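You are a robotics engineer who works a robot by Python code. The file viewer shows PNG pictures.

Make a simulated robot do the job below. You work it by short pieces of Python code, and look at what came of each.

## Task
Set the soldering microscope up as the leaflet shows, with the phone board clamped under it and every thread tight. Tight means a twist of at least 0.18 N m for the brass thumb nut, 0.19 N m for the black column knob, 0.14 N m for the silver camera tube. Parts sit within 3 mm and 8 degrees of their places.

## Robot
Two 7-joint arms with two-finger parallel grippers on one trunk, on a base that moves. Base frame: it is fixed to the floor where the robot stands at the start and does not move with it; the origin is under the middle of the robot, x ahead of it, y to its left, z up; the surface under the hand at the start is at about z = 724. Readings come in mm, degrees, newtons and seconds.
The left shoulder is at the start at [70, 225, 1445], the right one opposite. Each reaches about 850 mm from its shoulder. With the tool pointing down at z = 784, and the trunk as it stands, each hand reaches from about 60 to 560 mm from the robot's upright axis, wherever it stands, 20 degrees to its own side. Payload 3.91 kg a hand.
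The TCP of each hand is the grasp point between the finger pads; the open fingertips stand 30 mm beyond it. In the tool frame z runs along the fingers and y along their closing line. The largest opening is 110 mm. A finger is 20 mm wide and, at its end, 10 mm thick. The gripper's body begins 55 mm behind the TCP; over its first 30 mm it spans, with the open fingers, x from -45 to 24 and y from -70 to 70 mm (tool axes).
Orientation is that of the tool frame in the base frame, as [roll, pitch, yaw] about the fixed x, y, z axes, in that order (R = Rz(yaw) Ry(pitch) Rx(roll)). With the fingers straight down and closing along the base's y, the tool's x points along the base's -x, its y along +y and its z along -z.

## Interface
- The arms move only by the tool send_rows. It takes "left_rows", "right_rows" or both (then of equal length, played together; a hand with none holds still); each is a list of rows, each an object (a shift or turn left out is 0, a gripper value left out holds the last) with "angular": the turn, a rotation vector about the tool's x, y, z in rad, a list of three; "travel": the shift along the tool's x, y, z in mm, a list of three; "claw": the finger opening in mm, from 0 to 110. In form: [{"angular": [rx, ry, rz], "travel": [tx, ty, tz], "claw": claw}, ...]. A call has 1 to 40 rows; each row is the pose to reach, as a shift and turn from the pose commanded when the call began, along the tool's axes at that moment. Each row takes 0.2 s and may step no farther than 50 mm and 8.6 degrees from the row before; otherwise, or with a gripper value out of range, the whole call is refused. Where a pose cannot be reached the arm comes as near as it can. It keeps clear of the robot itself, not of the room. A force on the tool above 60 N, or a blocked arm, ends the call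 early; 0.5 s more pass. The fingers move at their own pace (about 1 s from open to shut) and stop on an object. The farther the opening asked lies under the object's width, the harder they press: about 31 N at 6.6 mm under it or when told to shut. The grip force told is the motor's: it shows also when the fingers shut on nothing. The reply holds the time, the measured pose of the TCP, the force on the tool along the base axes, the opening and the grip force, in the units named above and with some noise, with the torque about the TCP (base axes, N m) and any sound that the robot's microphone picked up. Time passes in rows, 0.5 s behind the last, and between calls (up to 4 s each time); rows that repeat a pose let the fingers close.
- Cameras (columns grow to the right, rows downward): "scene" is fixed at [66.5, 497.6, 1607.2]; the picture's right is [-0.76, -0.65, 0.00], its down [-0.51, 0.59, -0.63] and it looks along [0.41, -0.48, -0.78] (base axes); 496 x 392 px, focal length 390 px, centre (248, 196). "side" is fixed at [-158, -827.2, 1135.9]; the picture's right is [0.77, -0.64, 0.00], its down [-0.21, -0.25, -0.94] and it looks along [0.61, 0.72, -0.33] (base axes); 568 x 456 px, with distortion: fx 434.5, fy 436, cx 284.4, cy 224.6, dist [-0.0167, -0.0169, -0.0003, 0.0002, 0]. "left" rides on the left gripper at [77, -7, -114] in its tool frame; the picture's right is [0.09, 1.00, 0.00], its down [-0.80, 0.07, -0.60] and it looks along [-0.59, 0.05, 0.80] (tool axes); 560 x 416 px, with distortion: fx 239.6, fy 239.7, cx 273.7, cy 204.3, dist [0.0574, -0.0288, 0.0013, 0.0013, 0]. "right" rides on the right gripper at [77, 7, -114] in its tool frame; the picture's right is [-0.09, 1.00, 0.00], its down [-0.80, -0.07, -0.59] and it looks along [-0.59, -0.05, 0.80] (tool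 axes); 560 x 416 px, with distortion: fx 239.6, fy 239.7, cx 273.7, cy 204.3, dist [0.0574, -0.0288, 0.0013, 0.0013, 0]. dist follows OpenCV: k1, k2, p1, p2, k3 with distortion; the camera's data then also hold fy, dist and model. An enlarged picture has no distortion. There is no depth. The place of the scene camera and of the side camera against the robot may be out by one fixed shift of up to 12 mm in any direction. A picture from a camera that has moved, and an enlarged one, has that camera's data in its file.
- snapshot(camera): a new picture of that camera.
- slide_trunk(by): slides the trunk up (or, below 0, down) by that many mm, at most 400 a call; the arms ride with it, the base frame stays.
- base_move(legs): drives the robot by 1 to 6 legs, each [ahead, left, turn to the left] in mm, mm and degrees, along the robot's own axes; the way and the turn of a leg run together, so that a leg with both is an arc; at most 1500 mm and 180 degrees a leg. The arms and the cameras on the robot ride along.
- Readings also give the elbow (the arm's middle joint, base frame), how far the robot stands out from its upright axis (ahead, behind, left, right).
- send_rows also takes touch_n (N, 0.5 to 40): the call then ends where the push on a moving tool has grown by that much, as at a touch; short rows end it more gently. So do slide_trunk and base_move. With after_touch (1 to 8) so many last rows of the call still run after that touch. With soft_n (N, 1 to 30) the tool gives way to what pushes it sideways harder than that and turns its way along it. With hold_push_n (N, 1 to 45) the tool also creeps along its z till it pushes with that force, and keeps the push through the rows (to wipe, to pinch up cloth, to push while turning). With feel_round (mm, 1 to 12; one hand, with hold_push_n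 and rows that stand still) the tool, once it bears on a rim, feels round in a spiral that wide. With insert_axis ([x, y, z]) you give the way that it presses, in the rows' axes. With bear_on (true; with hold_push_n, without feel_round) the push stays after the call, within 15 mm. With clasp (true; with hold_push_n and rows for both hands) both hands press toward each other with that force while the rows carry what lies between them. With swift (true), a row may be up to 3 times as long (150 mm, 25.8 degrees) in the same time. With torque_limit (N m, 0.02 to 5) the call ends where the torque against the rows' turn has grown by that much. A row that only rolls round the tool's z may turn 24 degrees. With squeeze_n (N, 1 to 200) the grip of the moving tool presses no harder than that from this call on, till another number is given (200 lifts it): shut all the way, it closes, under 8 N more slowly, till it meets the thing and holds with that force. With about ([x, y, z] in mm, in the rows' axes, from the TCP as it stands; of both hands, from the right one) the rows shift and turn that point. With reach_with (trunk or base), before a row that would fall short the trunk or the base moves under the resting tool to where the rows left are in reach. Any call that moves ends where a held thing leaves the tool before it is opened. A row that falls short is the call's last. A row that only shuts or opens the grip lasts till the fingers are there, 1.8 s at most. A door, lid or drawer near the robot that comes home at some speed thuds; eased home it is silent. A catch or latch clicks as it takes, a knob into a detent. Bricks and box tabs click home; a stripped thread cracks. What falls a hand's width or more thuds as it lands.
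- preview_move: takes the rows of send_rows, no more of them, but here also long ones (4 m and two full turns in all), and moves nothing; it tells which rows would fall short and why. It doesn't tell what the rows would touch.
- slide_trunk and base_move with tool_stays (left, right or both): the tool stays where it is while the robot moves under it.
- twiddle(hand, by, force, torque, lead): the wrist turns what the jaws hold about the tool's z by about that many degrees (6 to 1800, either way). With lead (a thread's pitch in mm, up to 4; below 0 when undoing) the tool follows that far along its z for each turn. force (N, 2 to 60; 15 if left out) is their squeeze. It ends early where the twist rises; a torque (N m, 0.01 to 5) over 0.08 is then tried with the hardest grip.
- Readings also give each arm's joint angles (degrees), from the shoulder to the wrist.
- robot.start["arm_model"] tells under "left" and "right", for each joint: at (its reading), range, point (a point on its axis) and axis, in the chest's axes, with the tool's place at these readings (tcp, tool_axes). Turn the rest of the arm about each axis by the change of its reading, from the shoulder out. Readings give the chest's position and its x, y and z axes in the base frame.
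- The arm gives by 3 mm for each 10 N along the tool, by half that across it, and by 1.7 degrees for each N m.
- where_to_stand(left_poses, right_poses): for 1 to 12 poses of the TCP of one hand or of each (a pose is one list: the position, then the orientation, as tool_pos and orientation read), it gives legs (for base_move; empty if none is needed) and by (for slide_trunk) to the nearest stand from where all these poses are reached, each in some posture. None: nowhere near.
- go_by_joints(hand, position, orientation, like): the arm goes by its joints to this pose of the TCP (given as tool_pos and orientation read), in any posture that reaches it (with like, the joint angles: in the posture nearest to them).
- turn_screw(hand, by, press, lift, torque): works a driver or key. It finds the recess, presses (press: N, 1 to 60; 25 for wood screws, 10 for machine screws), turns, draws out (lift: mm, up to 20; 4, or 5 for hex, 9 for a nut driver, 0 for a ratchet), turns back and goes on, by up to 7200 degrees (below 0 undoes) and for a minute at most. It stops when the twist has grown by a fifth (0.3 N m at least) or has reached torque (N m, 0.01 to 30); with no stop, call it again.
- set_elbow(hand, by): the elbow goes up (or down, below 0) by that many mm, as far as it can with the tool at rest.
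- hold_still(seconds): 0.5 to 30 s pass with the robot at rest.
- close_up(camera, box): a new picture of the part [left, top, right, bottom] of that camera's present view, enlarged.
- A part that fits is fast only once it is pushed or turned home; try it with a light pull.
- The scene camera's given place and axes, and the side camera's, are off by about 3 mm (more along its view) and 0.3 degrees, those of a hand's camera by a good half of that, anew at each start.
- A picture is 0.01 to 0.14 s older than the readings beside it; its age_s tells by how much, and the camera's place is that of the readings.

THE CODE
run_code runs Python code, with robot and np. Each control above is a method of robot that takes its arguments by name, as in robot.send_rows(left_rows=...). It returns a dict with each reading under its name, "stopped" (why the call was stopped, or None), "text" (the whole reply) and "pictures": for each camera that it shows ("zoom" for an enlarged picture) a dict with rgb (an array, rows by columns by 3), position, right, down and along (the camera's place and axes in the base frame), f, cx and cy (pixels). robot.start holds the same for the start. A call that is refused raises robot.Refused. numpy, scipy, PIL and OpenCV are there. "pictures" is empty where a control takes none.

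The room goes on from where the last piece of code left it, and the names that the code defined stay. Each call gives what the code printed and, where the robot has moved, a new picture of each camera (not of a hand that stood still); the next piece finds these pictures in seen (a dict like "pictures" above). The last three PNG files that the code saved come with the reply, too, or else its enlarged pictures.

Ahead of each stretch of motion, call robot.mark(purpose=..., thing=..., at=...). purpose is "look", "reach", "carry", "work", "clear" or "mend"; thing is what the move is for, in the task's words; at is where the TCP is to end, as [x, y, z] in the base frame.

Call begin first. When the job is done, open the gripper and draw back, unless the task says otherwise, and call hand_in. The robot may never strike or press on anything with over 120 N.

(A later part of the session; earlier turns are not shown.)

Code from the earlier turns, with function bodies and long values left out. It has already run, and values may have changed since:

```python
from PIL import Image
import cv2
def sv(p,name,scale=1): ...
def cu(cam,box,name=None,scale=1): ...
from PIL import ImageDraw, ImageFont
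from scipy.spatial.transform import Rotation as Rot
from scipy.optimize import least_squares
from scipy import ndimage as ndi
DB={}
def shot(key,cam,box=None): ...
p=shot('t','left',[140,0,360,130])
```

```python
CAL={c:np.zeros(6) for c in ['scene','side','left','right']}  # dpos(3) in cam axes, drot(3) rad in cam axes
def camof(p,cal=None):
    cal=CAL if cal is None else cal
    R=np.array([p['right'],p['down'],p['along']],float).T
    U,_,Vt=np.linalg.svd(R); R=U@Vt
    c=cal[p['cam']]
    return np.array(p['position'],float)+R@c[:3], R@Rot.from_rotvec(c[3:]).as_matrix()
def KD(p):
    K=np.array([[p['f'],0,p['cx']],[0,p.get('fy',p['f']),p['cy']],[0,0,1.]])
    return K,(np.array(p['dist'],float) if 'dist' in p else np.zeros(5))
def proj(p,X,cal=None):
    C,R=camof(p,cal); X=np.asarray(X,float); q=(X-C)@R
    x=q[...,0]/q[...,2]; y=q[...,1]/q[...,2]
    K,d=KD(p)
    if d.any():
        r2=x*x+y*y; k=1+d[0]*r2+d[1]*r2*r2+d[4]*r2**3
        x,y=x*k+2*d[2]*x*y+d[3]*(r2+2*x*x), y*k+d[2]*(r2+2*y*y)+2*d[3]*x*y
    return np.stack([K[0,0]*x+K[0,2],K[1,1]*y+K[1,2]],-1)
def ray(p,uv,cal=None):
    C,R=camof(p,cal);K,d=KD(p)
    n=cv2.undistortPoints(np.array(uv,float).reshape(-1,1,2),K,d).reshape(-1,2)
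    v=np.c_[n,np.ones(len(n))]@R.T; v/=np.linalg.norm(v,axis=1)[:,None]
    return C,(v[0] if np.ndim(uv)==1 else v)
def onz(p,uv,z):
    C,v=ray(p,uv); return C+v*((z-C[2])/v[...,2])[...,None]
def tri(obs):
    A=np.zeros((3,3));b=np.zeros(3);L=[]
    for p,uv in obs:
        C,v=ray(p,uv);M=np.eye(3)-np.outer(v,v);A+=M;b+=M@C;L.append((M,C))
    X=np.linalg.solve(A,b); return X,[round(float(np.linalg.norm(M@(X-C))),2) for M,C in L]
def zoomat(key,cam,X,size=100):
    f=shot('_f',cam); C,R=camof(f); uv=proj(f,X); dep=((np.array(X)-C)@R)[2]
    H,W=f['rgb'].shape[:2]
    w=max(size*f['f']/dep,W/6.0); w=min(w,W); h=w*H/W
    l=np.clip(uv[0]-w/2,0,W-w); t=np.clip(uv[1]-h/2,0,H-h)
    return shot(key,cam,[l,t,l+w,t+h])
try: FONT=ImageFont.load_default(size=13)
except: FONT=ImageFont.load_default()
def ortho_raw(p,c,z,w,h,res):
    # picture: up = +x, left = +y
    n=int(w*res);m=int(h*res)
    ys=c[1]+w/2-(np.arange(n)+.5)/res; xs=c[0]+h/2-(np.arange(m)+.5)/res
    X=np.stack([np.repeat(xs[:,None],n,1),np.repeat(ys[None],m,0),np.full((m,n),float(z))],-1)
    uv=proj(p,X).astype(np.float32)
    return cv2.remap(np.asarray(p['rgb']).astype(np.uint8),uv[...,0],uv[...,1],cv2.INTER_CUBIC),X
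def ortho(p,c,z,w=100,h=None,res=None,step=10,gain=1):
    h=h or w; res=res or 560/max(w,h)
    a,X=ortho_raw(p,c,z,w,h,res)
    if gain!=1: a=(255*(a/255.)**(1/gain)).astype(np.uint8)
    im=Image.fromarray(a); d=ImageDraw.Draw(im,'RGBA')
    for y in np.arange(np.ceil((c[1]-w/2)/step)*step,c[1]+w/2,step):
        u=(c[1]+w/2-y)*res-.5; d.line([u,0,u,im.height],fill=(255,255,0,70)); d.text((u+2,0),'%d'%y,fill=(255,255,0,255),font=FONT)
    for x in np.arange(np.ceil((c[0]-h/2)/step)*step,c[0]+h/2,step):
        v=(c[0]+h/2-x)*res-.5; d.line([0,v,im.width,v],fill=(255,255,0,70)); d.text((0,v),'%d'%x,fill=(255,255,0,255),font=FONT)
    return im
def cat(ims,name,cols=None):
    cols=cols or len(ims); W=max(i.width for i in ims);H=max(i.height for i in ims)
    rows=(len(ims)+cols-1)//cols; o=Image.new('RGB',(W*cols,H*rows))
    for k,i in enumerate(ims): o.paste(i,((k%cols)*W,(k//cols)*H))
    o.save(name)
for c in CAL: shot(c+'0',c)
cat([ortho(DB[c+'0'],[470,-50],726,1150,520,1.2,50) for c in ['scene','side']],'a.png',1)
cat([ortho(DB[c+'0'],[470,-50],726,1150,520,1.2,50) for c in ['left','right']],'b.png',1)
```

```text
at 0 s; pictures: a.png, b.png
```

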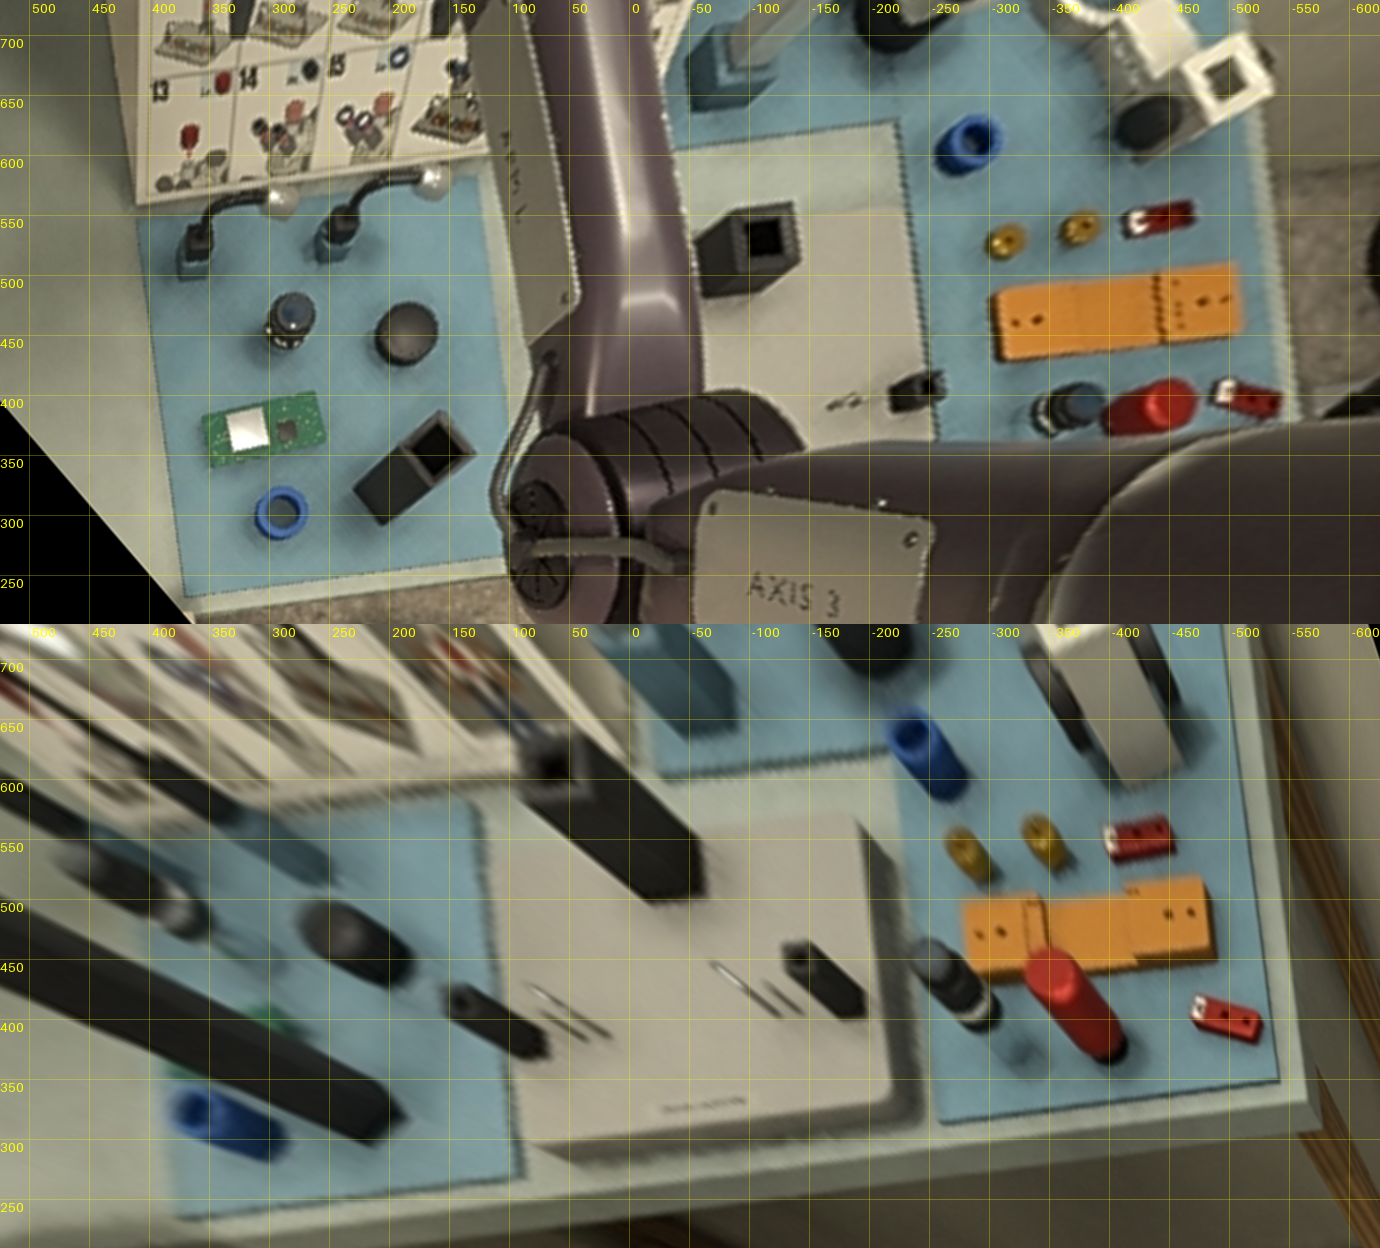

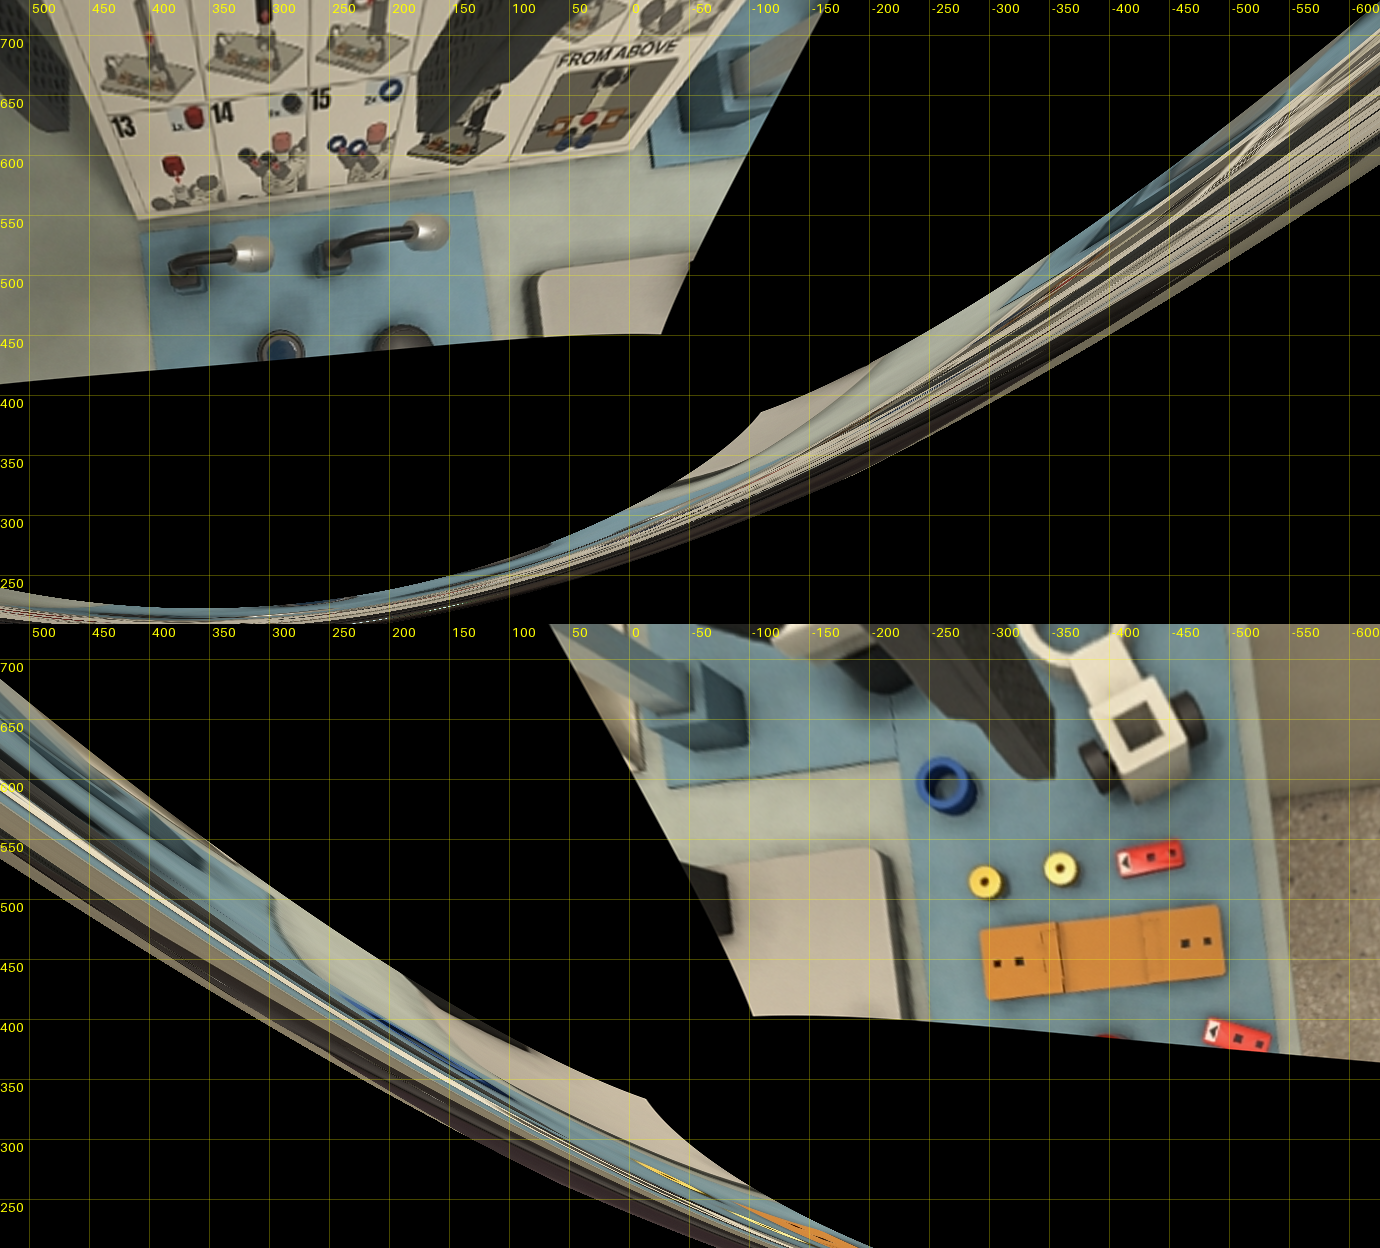

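```python
def view(p,uv=None,half=None,scale=2,step=20,gain=1,marks=None,lines=None,grid=True):
    a=np.asarray(p['rgb']).astype(np.uint8); H,W=a.shape[:2]
    if gain!=1: a=(255*(a/255.)**(1/gain)).astype(np.uint8)
    if uv is None: l,t,w,h=0,0,W,H
    else:
        hw,hh=(half,half) if np.isscalar(half) else half
        l,t,w,h=int(round(uv[0]-hw)),int(round(uv[1]-hh)),int(2*hw),int(2*hh)
    im=Image.fromarray(a).crop((l,t,l+w,t+h)).resize((int(w*scale),int(h*scale)),Image.BICUBIC)
    d=ImageDraw.Draw(im,'RGBA')
    T=lambda q:((q[0]-l+.5)*scale-.5,(q[1]-t+.5)*scale-.5)
    if grid:
      for u in np.arange(np.ceil(l/step)*step,l+w,step):
        x=T((u,0))[0]; d.line([x,0,x,im.height],fill=(255,255,0,45)); d.text((x+2,0),'%d'%u,fill=(255,255,0,255),font=FONT)
      for v in np.arange(np.ceil(t/step)*step,t+h,step):
        y=T((0,v))[1]; d.line([0,y,im.width,y],fill=(255,255,0,45)); d.text((0,y),'%d'%v,fill=(255,255,0,255),font=FONT)
    for m in (marks if marks is not None else []):
        x,y=T(m); d.line([x-5,y,x+5,y],fill=(255,0,255,255)); d.line([x,y-5,x,y+5],fill=(255,0,255,255))
    for L in (lines or []):
        d.line([T(q) for q in L],fill=(0,255,0,200))
    return im
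for c,off in [('scene',[12,-5,0]),('side',[12,0,0]),('right',[0,0,0])]:
    zoomat(c+'_hA',c,np.array([490,-315,733])+off,130)
    zoomat(c+'_hB',c,np.array([495,-460,733])+off,130)
    zoomat(c+'_hC',c,np.array([385,-505,733])+off,130)
cat([view(DB[c+k],scale=1,step=50) for k in['_hA','_hB','_hC'] for c in ['scene','side','right']],'a.png',3)
```

```text
at 0 s; pictures: a.png
```

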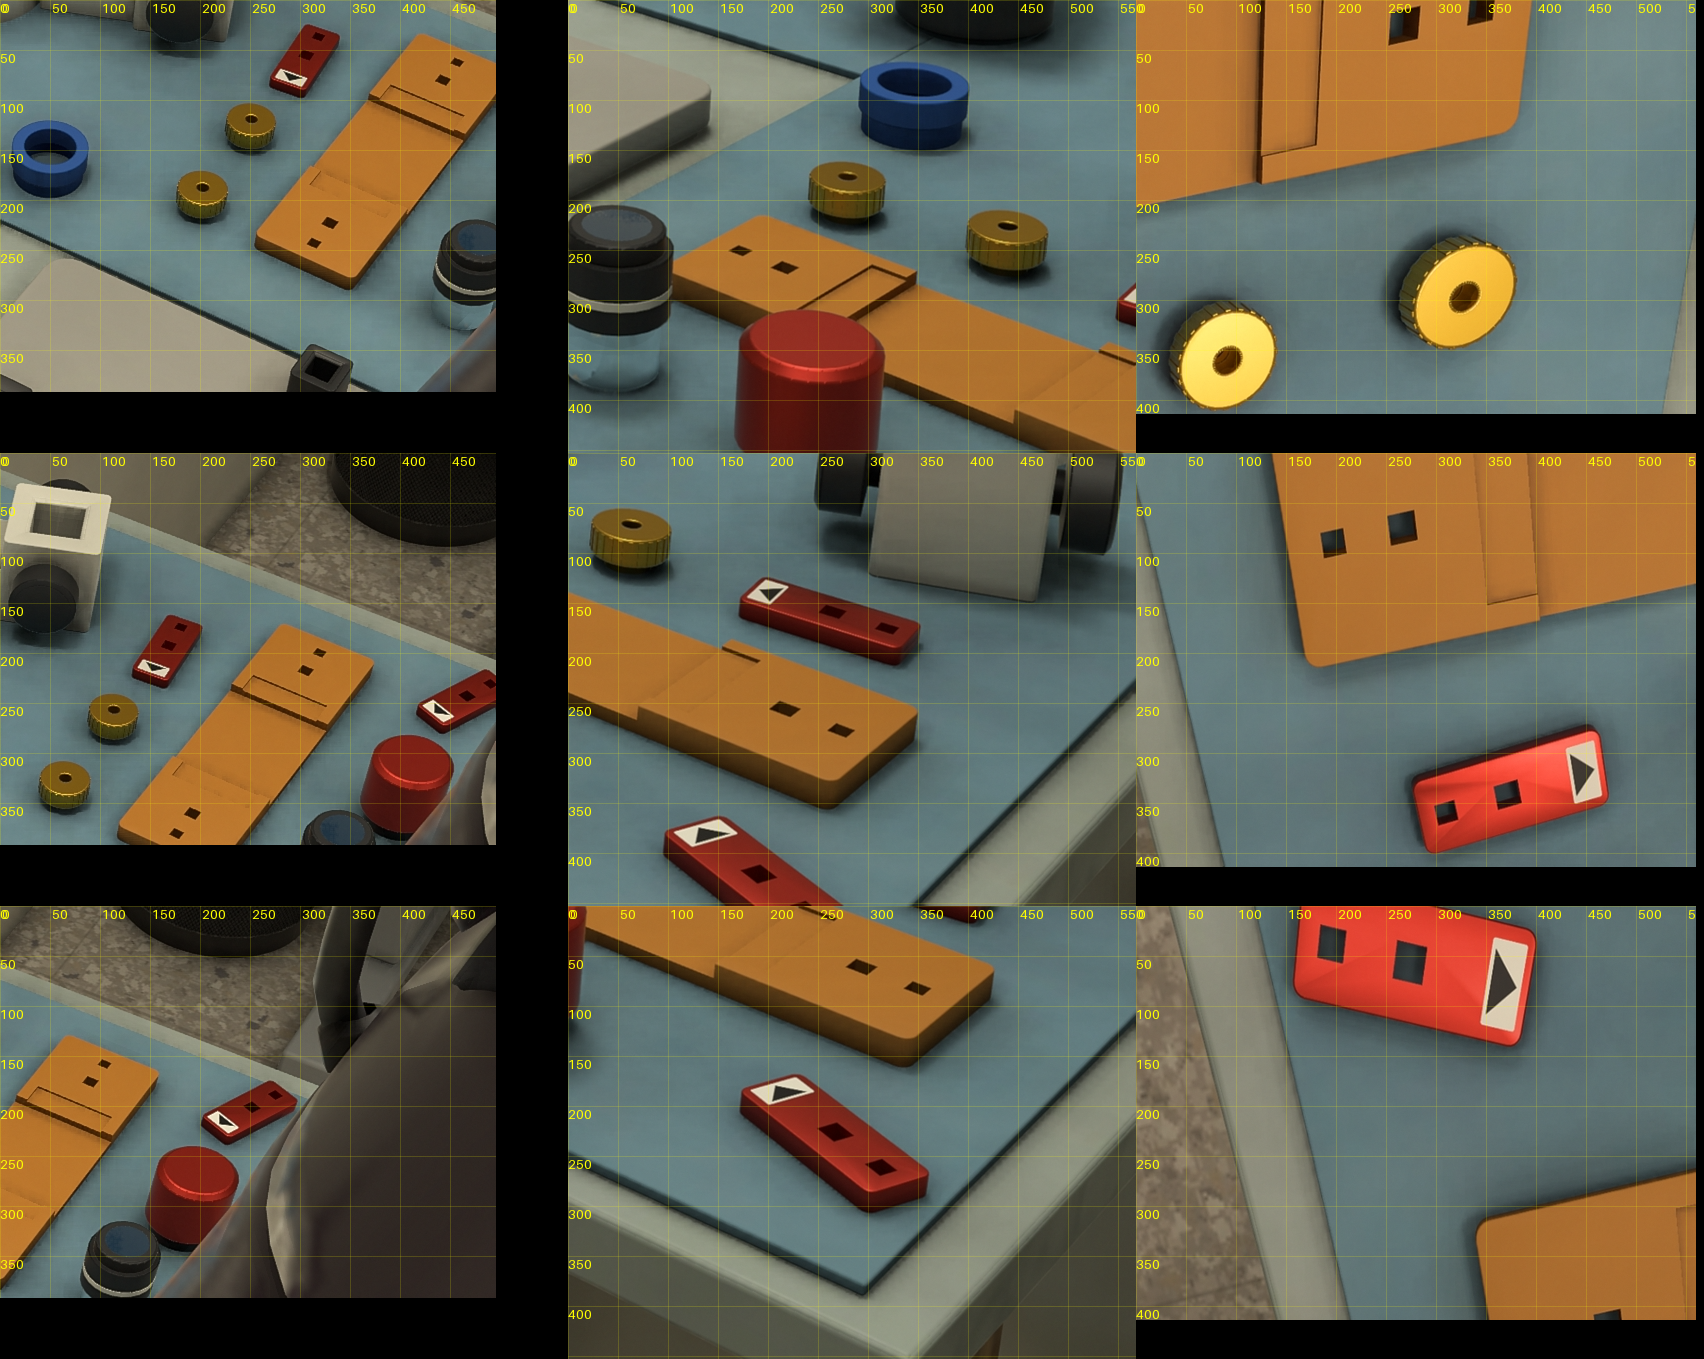

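```python
def blob(p,uv,r=14,ch=0,dark=True,frac=0.5):
    a=np.asarray(p['rgb']).astype(float); a=a[...,ch] if ch is not None else a.mean(2)
    H,W=a.shape;u,v=int(round(uv[0])),int(round(uv[1]))
    l,t=max(u-r,0),max(v-r,0); s=a[t:min(v+r+1,H),l:min(u+r+1,W)]
    if not dark: s=255-s
    bg=np.median(np.r_[s[0],s[-1],s[:,0],s[:,-1]]); fg=np.median(s[v-t-1:v-t+2,u-l-1:u-l+2])
    S=cv2.resize(s,None,fx=4,fy=4,interpolation=cv2.INTER_LINEAR)
    lab,n=ndi.label(S<fg+(bg-fg)*frac); k=lab[(v-t)*4+2,(u-l)*4+2]
    if k==0: print('no blob',uv); return np.array(uv,float)
    m=ndi.binary_fill_holes(lab==k); yy,xx=np.nonzero(m)
    return np.array([l+(xx.mean()+.5)/4-.5,t+(yy.mean()+.5)/4-.5])
OBS=[] # (name,key,uv)
def add(name,key,uv,r=None,**k):
    q=blob(DB[key],uv,r,**k) if r else np.array(uv,float)
    global OBS
    OBS=[o for o in OBS if not(o[0]==name and o[1]==key)]+[(name,key,q)]
    return q
for n,a in [('H1',[('scene_hA',(314,243),11),('side_hA',(172,251),16)]),('H2',[('scene_hA',(330,223),12),('side_hA',(216,267),18)]),
  ('H3',[('scene_hB',(305,217),11),('side_hB',(216,256),20),('right_hB',(266,75),24)]),('H4',[('scene_hB',(320,200),9),('side_hB',(273,277),18),('right_hB',(197,90),22)]),
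  ('N1',[('scene_hA',(202,188),10),('side_hA',(279,177),14),('right_hA',(328,296),24)]),('N2',[('scene_hA',(251,119),10),('side_hA',(440,226),15),('right_hA',(91,360),24)]),
  ('CA1',[('scene_hB',(168,192),9),('side_hB',(264,158),16),('right_hB',(371,341),21)]),('CA2',[('scene_hB',(181,174),8),('side_hB',(319,175),15),('right_hB',(310,359),18)]),
  ('CB1',[('scene_hC',(252,201),11),('side_hC',(267,226),20),('right_hC',(273,56),28)]),('CB2',[('scene_hC',(276,189),9),('side_hC',(312,261),17),('right_hC',(196,38),25)])]:
    for k,uv,r in a: print(n,k,add(n,k,uv,r)-uv,end='; ')
    print()
zoomat('right_hD','right',[450,-315,733],90)
for c,off in [('scene',[12,-5,0]),('side',[12,0,0]),('left',[0,0,0])]:
    zoomat(c+'_mA',c,np.array([540,390,735])+off,130)
    zoomat(c+'_mB',c,np.array([590,60,735])+off,200)
cat([view(DB[c+k],scale=1,step=50) for k in['_mA','_mB'] for c in ['scene','side','left']]+[view(DB['right_hD'],scale=1,step=50)],'a.png',3)
```

```text
H1 scene_hA [-0.44 -0.39]; H1 side_hA [ 0.1  -0.78]; 
H2 scene_hA [-0.48 -0.53]; H2 side_hA [0.33 0.21]; 
H3 scene_hB [0.2  0.06]; H3 side_hB [ 0.47 -0.49]; H3 right_hB [ 0.03 -0.68]; 
H4 scene_hB [-0.82 -0.7 ]; H4 side_hB [-0.4   0.01]; H4 right_hB [ 0.03 -0.35]; 
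N1 scene_hA [ 0.36 -0.63]; N1 side_hA [-0.03 -0.38]; N1 right_hA [-0.02  0.58]; 
N2 scene_hA [-0.02 -0.02]; N2 side_hA [-0.78  0.2 ]; N2 right_hA [-0.05  0.24]; 
CA1 scene_hB [ 0.29 -0.04]; CA1 side_hB [0.13 0.27]; CA1 right_hB [0.22 0.22]; 
CA2 scene_hB [-0.51 -0.33]; CA2 side_hB [-0.39 -0.15]; CA2 right_hB [-0.18  0.24]; 
CB1 scene_hC [-0.51 -0.29]; CB1 side_hC [ 0.03 -0.41]; CB1 right_hC [0.37 0.15]; 
CB2 scene_hC [-1.16 -0.52]; CB2 side_hC [ 0.62 -0.13]; CB2 right_hC [-0.68 -0.41];
at 0 s; pictures: a.png
```

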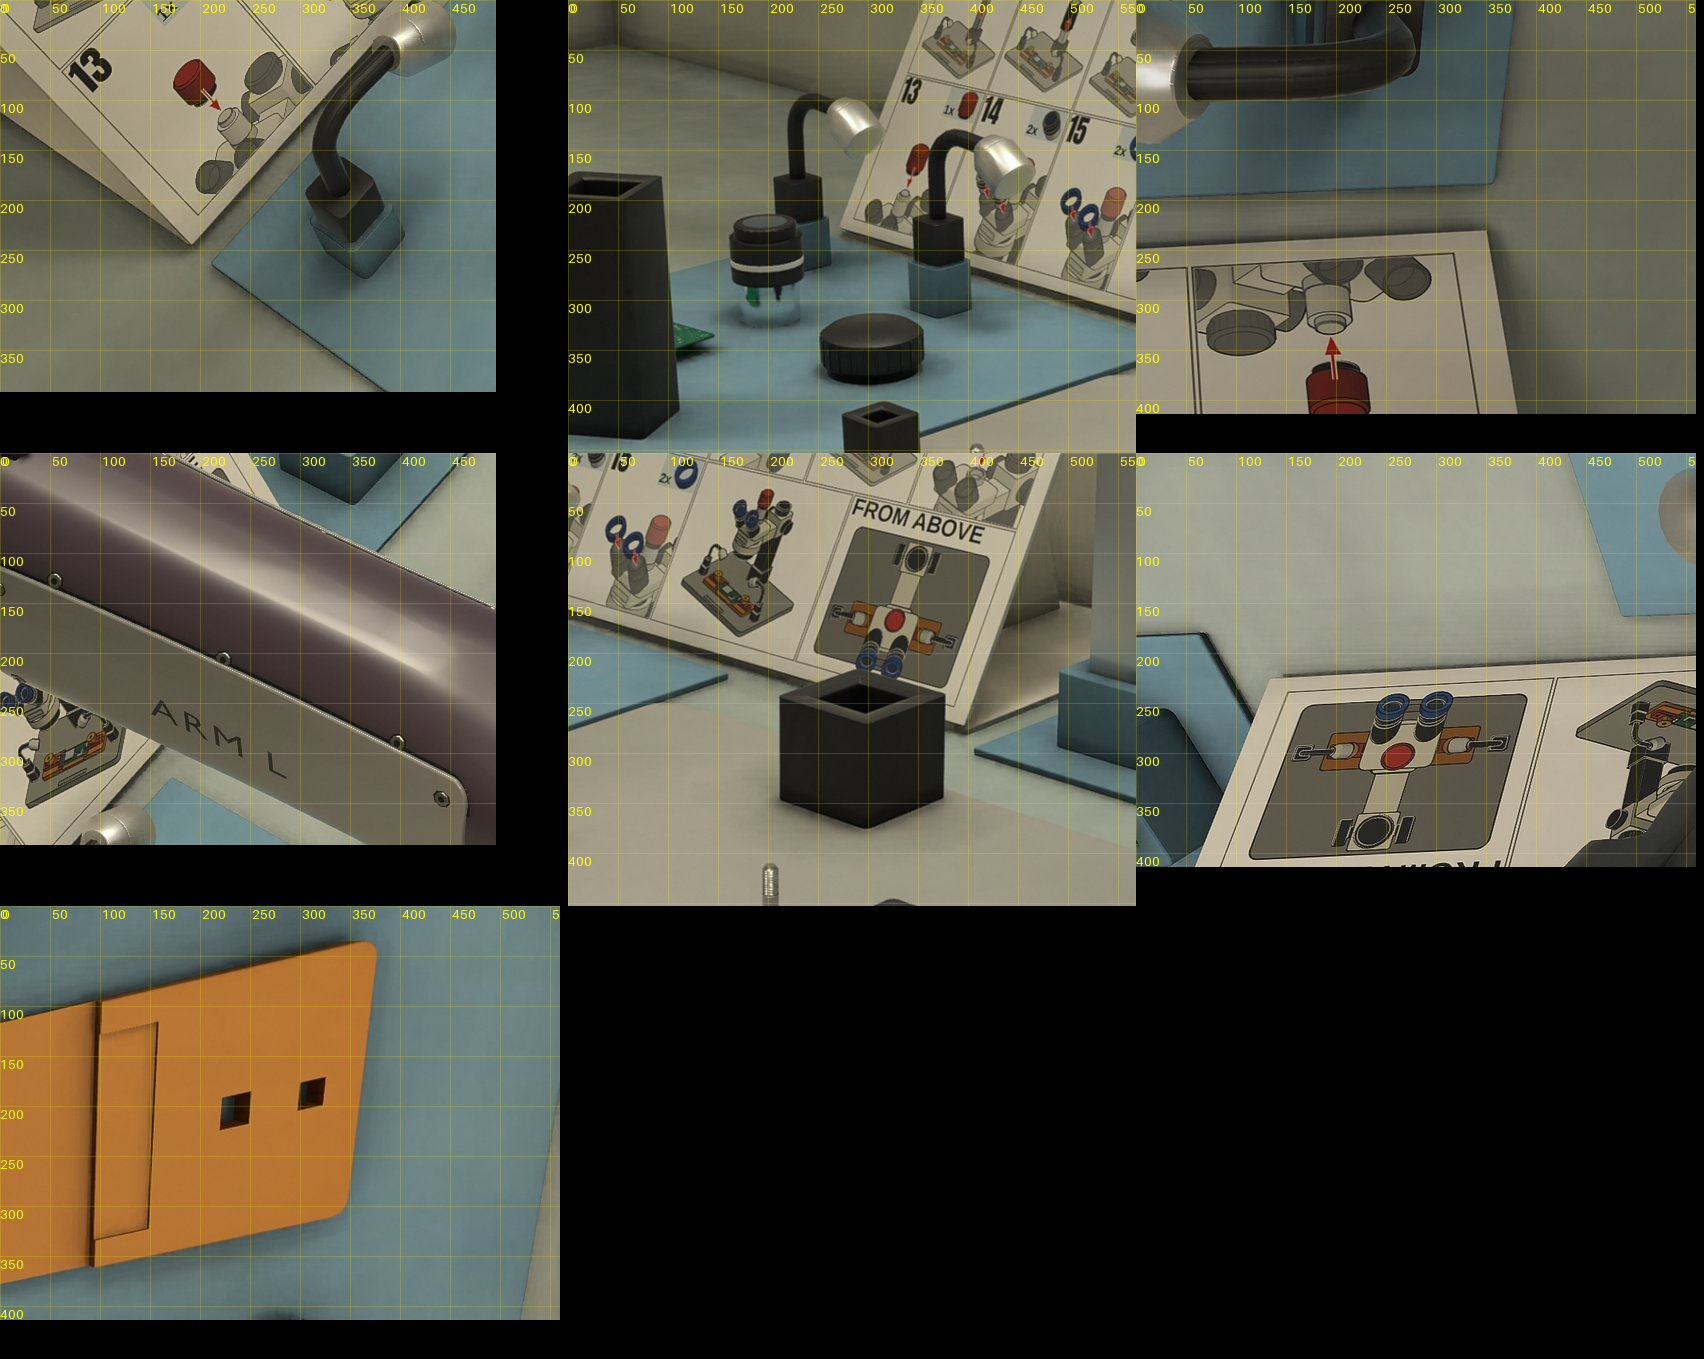

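```python
add('H2','right_hD',(235,205),28);add('H1','right_hD',(311,187),24)
zoomat('right_m3','right',[594,-32,726],150); zoomat('right_m4','right',[617,-223,726],100)
zoomat('scene_m4','scene',[629,-225,726],100); zoomat('side_m4','side',[629,-225,726],100)
picks=[('L1','scene_mA',(198,215)),('L1','side_mA',(285,220)),('L1','left_mA',(318,253)),('M1','scene_mA',(212,263)),('M1','left_mA',(357,183)),
('M2','scene_mB',(171,325)),('M2','side_mB',(159,222)),('M2','left_mB',(486,163)),('M3','side_mB',(407,297)),('M3','left_mB',(73,180)),('M3','right_m3',proj(DB['right_m3'],[594,-32,726])),
('A13','scene_mA',(221,111)),('A13','side_mA',(340,188)),('A13','left_mA',(195,337)),('L2','side_mB',(386,254)),('L2','left_mB',(152,240)),
('M4','right_m4',proj(DB['right_m4'],[617,-223,726])),('M4','scene_m4',proj(DB['scene_m4'],[629,-225,726])),('M4','side_m4',proj(DB['side_m4'],[625,-215,726]))]
def showp(picks,name,half=20,scale=7,cols=5,gain=1):
    ims=[]
    for n,k,uv in picks:
        im=view(DB[k],uv,half,scale,10,marks=[uv],gain=gain); ImageDraw.Draw(im).text((30,im.height-16),n+' '+k+' %.0f,%.0f'%tuple(uv),fill=(255,255,255),font=FONT); ims.append(im)
    cat(ims,name,cols)
showp(picks,'a.png')
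```

```text
at 0 s; pictures: a.png
```

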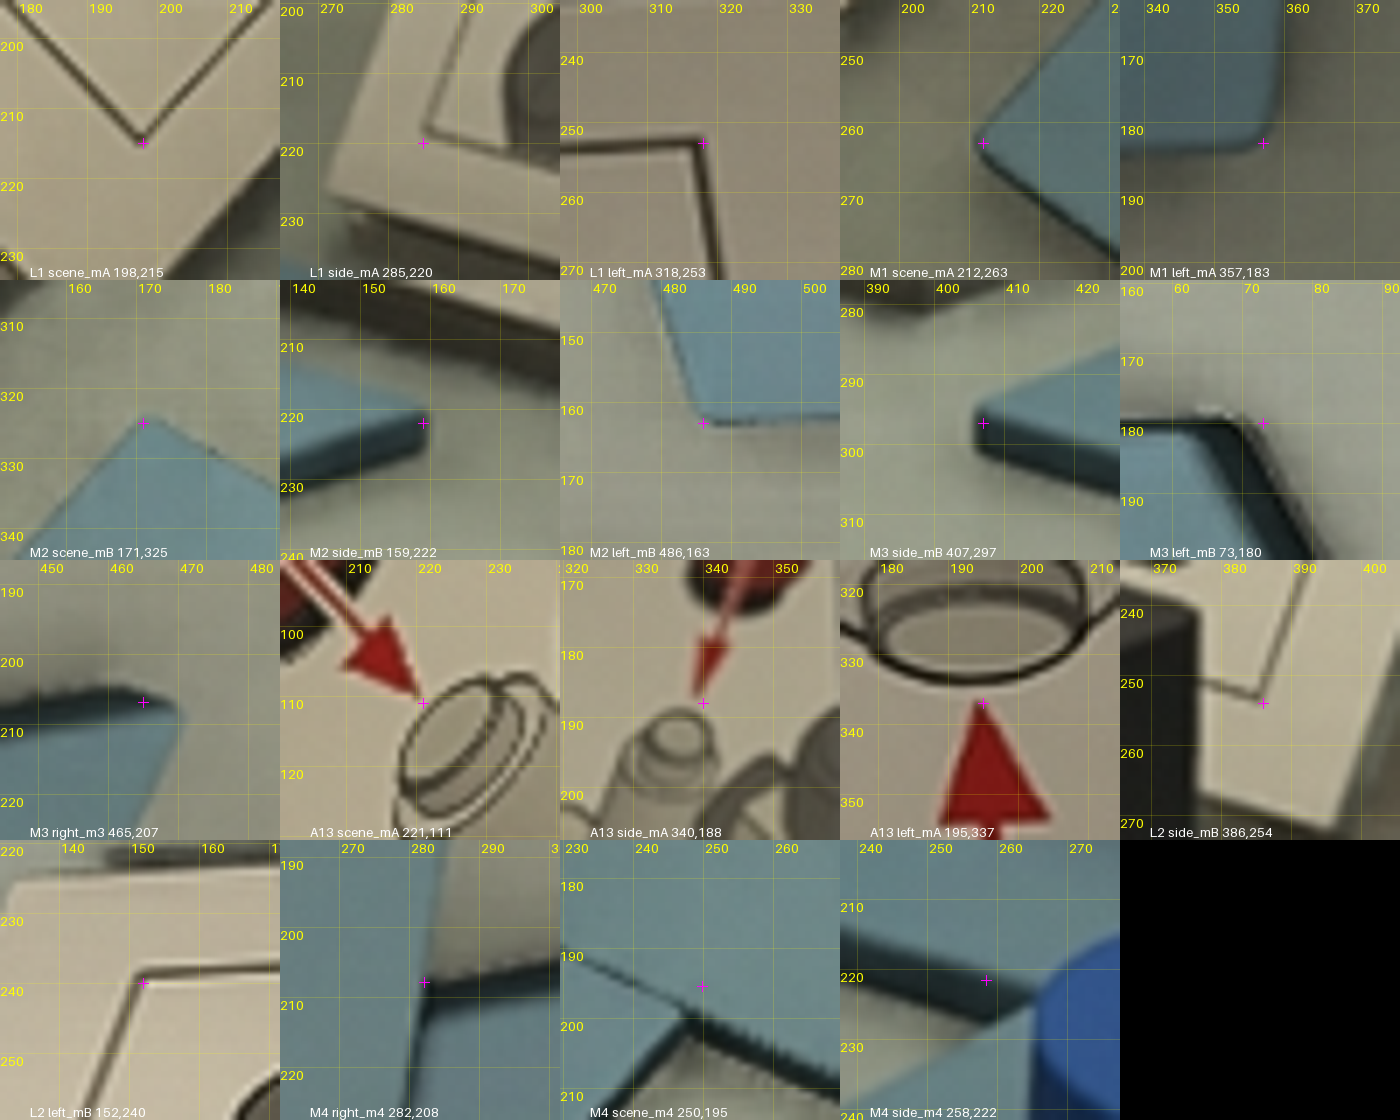

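```python
for n,k,uv in [('L1','scene_mA',(197.5,215)),('L1','side_mA',(285.3,218.3)),('L1','left_mA',(317,252.8)),('M1','scene_mA',(210,263)),('M1','left_mA',(358.3,183.5)),
('M2','scene_mB',(171.3,323.3)),('M2','side_mB',(161,220.7)),('M2','left_mB',(485.3,163)),('M3','side_mB',(404.3,294.7)),('M3','left_mB',(63,181.3)),('M3','right_m3',(471.7,207.5)),
('A13','scene_mA',(220.8,110.3)),('A13','side_mA',(338.7,188)),('A13','left_mA',(194.3,335.8)),('L2','side_mB',(385.3,253.3)),('L2','left_mB',(151.3,238.8)),
('M4','right_m4',(282.3,213)),('M4','scene_m4',(248,198.5)),('M4','side_m4',(265.5,223))]: add(n,k,uv)
PTS={}
def bundle(verbose=True,extra=None,sig=0.6):
    names=sorted({o[0] for o in OBS}); names=[n for n in names if sum(o[0]==n for o in OBS)>1]
    cams=['scene','side','left','right']
    X0=np.array([tri([(DB[k],uv) for m,k,uv in OBS if m==n])[0] for n in names])
    Rf={c:camof(DB[c+'0'],{c:np.zeros(6)})[1] for c in cams}
    def unpack(x):
        cal={c:np.r_[x[6*i:6*i+3],x[6*i+3:6*i+6]/1000] for i,c in enumerate(cams)}
        return cal,x[24:27],x[27:].reshape(-1,3)
    oo=[(names.index(n),DB[k],uv) for n,k,uv in OBS if n in names]
    def res(x):
        cal,sh,X=unpack(x); r=[]
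        for i,p,uv in oo:
            s=sig
            if p['cam'] in('left','right'): s=np.hypot(sig,p['f']*0.0004)
            r+=list((proj(p,X[i],cal)-uv)/s)
        for c in cams:
            if c in('scene','side'):
                r+=list((cal[c][:3]-Rf[c].T@sh)/np.array([2,2,4.])); r+=list(cal[c][3:]/np.radians(.2))
            else:
                r+=list(cal[c][:3]/np.array([1.1,1.1,2.])); r+=list(cal[c][3:]/np.radians(.12))
        r+=list(sh/7)
        P=dict(zip(names,X))
        for grp in EQZ:
            g=[P[n][2] for n in grp if n in P]; r+=list((np.array(g)-np.mean(g))/0.15)
        if extra: r+=list(extra(P,cal))
        return np.array(r)
    x0=np.r_[np.concatenate([np.r_[CAL[c][:3],CAL[c][3:]*1000] for c in cams]),0,0,0,X0.ravel()]
    s=least_squares(res,x0,loss='soft_l1',f_scale=2)
    cal,sh,X=unpack(s.x); CAL.update(cal); PTS.update(zip(names,X))
    cov=np.linalg.inv(s.jac.T@s.jac); sd=np.sqrt(np.diag(cov))
    if verbose:
        for c in cams: print(c,Rf[c]@cal[c][:3] if c in('scene','side') else cal[c][:3],np.degrees(cal[c][3:]))
        print('shift',sh,'cost',s.cost,len(s.fun)-len(s.x))
        for i,n in enumerate(names): print(n,X[i],sd[27+3*i:30+3*i],[(k,round(float(np.linalg.norm(proj(DB[k],X[i])-uv)),1)) for m,k,uv in OBS if m==n])
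EQZ=[['M1','M2','M3','M4'],['H1','H2','H3','H4'],['N1','N2'],['CA1','CA2','CB1','CB2']]
bundle()
```

```text
scene [-4.66 -0.72 -6.75] [-0.05  0.09  0.01]
side [-9.28 -3.31 -3.99] [ 0.06 -0.   -0.06]
left [-0.28  1.3  -1.88] [-0.07 -0.02 -0.1 ]
right [ 0.2  -1.09  1.7 ] [ 0.04  0.15 -0.07]
shift [-5.98 -0.38 -5.19] cost 9.409244259719172 61
A13 [569.44 371.33 752.3 ] [1.55 1.37 1.88] [('scene_mA', 0.1), ('side_mA', 0.1), ('left_mA', 0.2)]
CA1 [ 534.05 -433.45  729.94] [1.45 1.13 1.76] [('scene_hB', 0.2), ('side_hB', 0.1), ('right_hB', 0.1)]
CA2 [ 537.66 -451.14  729.93] [1.46 1.15 1.76] [('scene_hB', 0.3), ('side_hB', 0.1), ('right_hB', 0.2)]
CB1 [ 385.16 -505.61  729.97] [1.42 1.2  1.76] [('scene_hC', 0.1), ('side_hC', 0.1), ('right_hC', 0.2)]
CB2 [ 380.32 -522.99  729.97] [1.43 1.23 1.76] [('scene_hC', 0.1), ('side_hC', 0.1), ('right_hC', 0.2)]
H1 [ 445.82 -308.65  733.09] [1.36 1.02 1.74] [('scene_hA', 0.2), ('side_hA', 0.0), ('right_hD', 0.2)]
H2 [ 447.79 -326.6   733.08] [1.37 1.03 1.74] [('scene_hA', 0.2), ('side_hA', 0.1), ('right_hD', 0.2)]
H3 [ 462.71 -462.2   733.05] [1.41 1.15 1.75] [('scene_hB', 0.2), ('side_hB', 0.1), ('right_hB', 0.0)]
H4 [ 464.69 -480.15  733.04] [1.42 1.17 1.75] [('scene_hB', 0.2), ('side_hB', 0.1), ('right_hB', 0.0)]
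L1 [552.75 402.41 730.98] [1.55 1.45 1.91] [('scene_mA', 0.3), ('side_mA', 0.2), ('left_mA', 0.4)]
L2 [609.68   3.7  730.69] [1.46 1.09 1.78] [('side_mB', 0.0), ('left_mB', 0.0)]
M1 [537.39 410.87 722.5 ] [1.53 1.46 1.79] [('scene_mA', 0.2), ('left_mA', 0.3)]
M2 [573.95 127.52 722.42] [1.45 1.07 1.78] [('scene_mB', 0.2), ('side_mB', 0.5), ('left_mB', 0.4)]
M3 [594.03 -26.33 722.47] [1.45 1.12 1.78] [('side_mB', 0.2), ('left_mB', 0.1), ('right_m3', 0.1)]
M4 [ 618.7  -219.96  722.55] [1.46 1.   1.78] [('right_m4', 0.6), ('scene_m4', 0.8), ('side_m4', 1.0)]
N1 [ 511.47 -300.24  737.87] [1.39 1.02 1.74] [('scene_hA', 0.1), ('side_hA', 0.1), ('right_hA', 0.2)]
N2 [ 522.52 -361.23  737.85] [1.41 1.05 1.74] [('scene_hA', 0.1), ('side_hA', 0.1), ('right_hA', 0.1)]
at 0 s; pictures: none, as the robot has not moved
```

```python
zoomat('side_pR','side',[385,-150,755],100); zoomat('scene_pR','scene',[385,-150,755],100)
zoomat('side_pL','side',[370,20,755],100); zoomat('scene_S','scene',[495,-70,770],100); zoomat('side_S','side',[495,-70,770],100)
cat([view(DB['side_pR'],scale=1.5,step=50,gain=1.4),view(DB['scene_pR'],scale=1.5,step=50,gain=1.4),view(DB['side_pL'],scale=1.5,step=50,gain=1.4),view(DB['scene_S'],scale=1.5,step=50,gain=1.4)],'a.png',2)
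view(DB['side_S'],scale=2,step=50,gain=1.6).save('b.png')
```

```text
at 0 s; pictures: a.png, b.png
```

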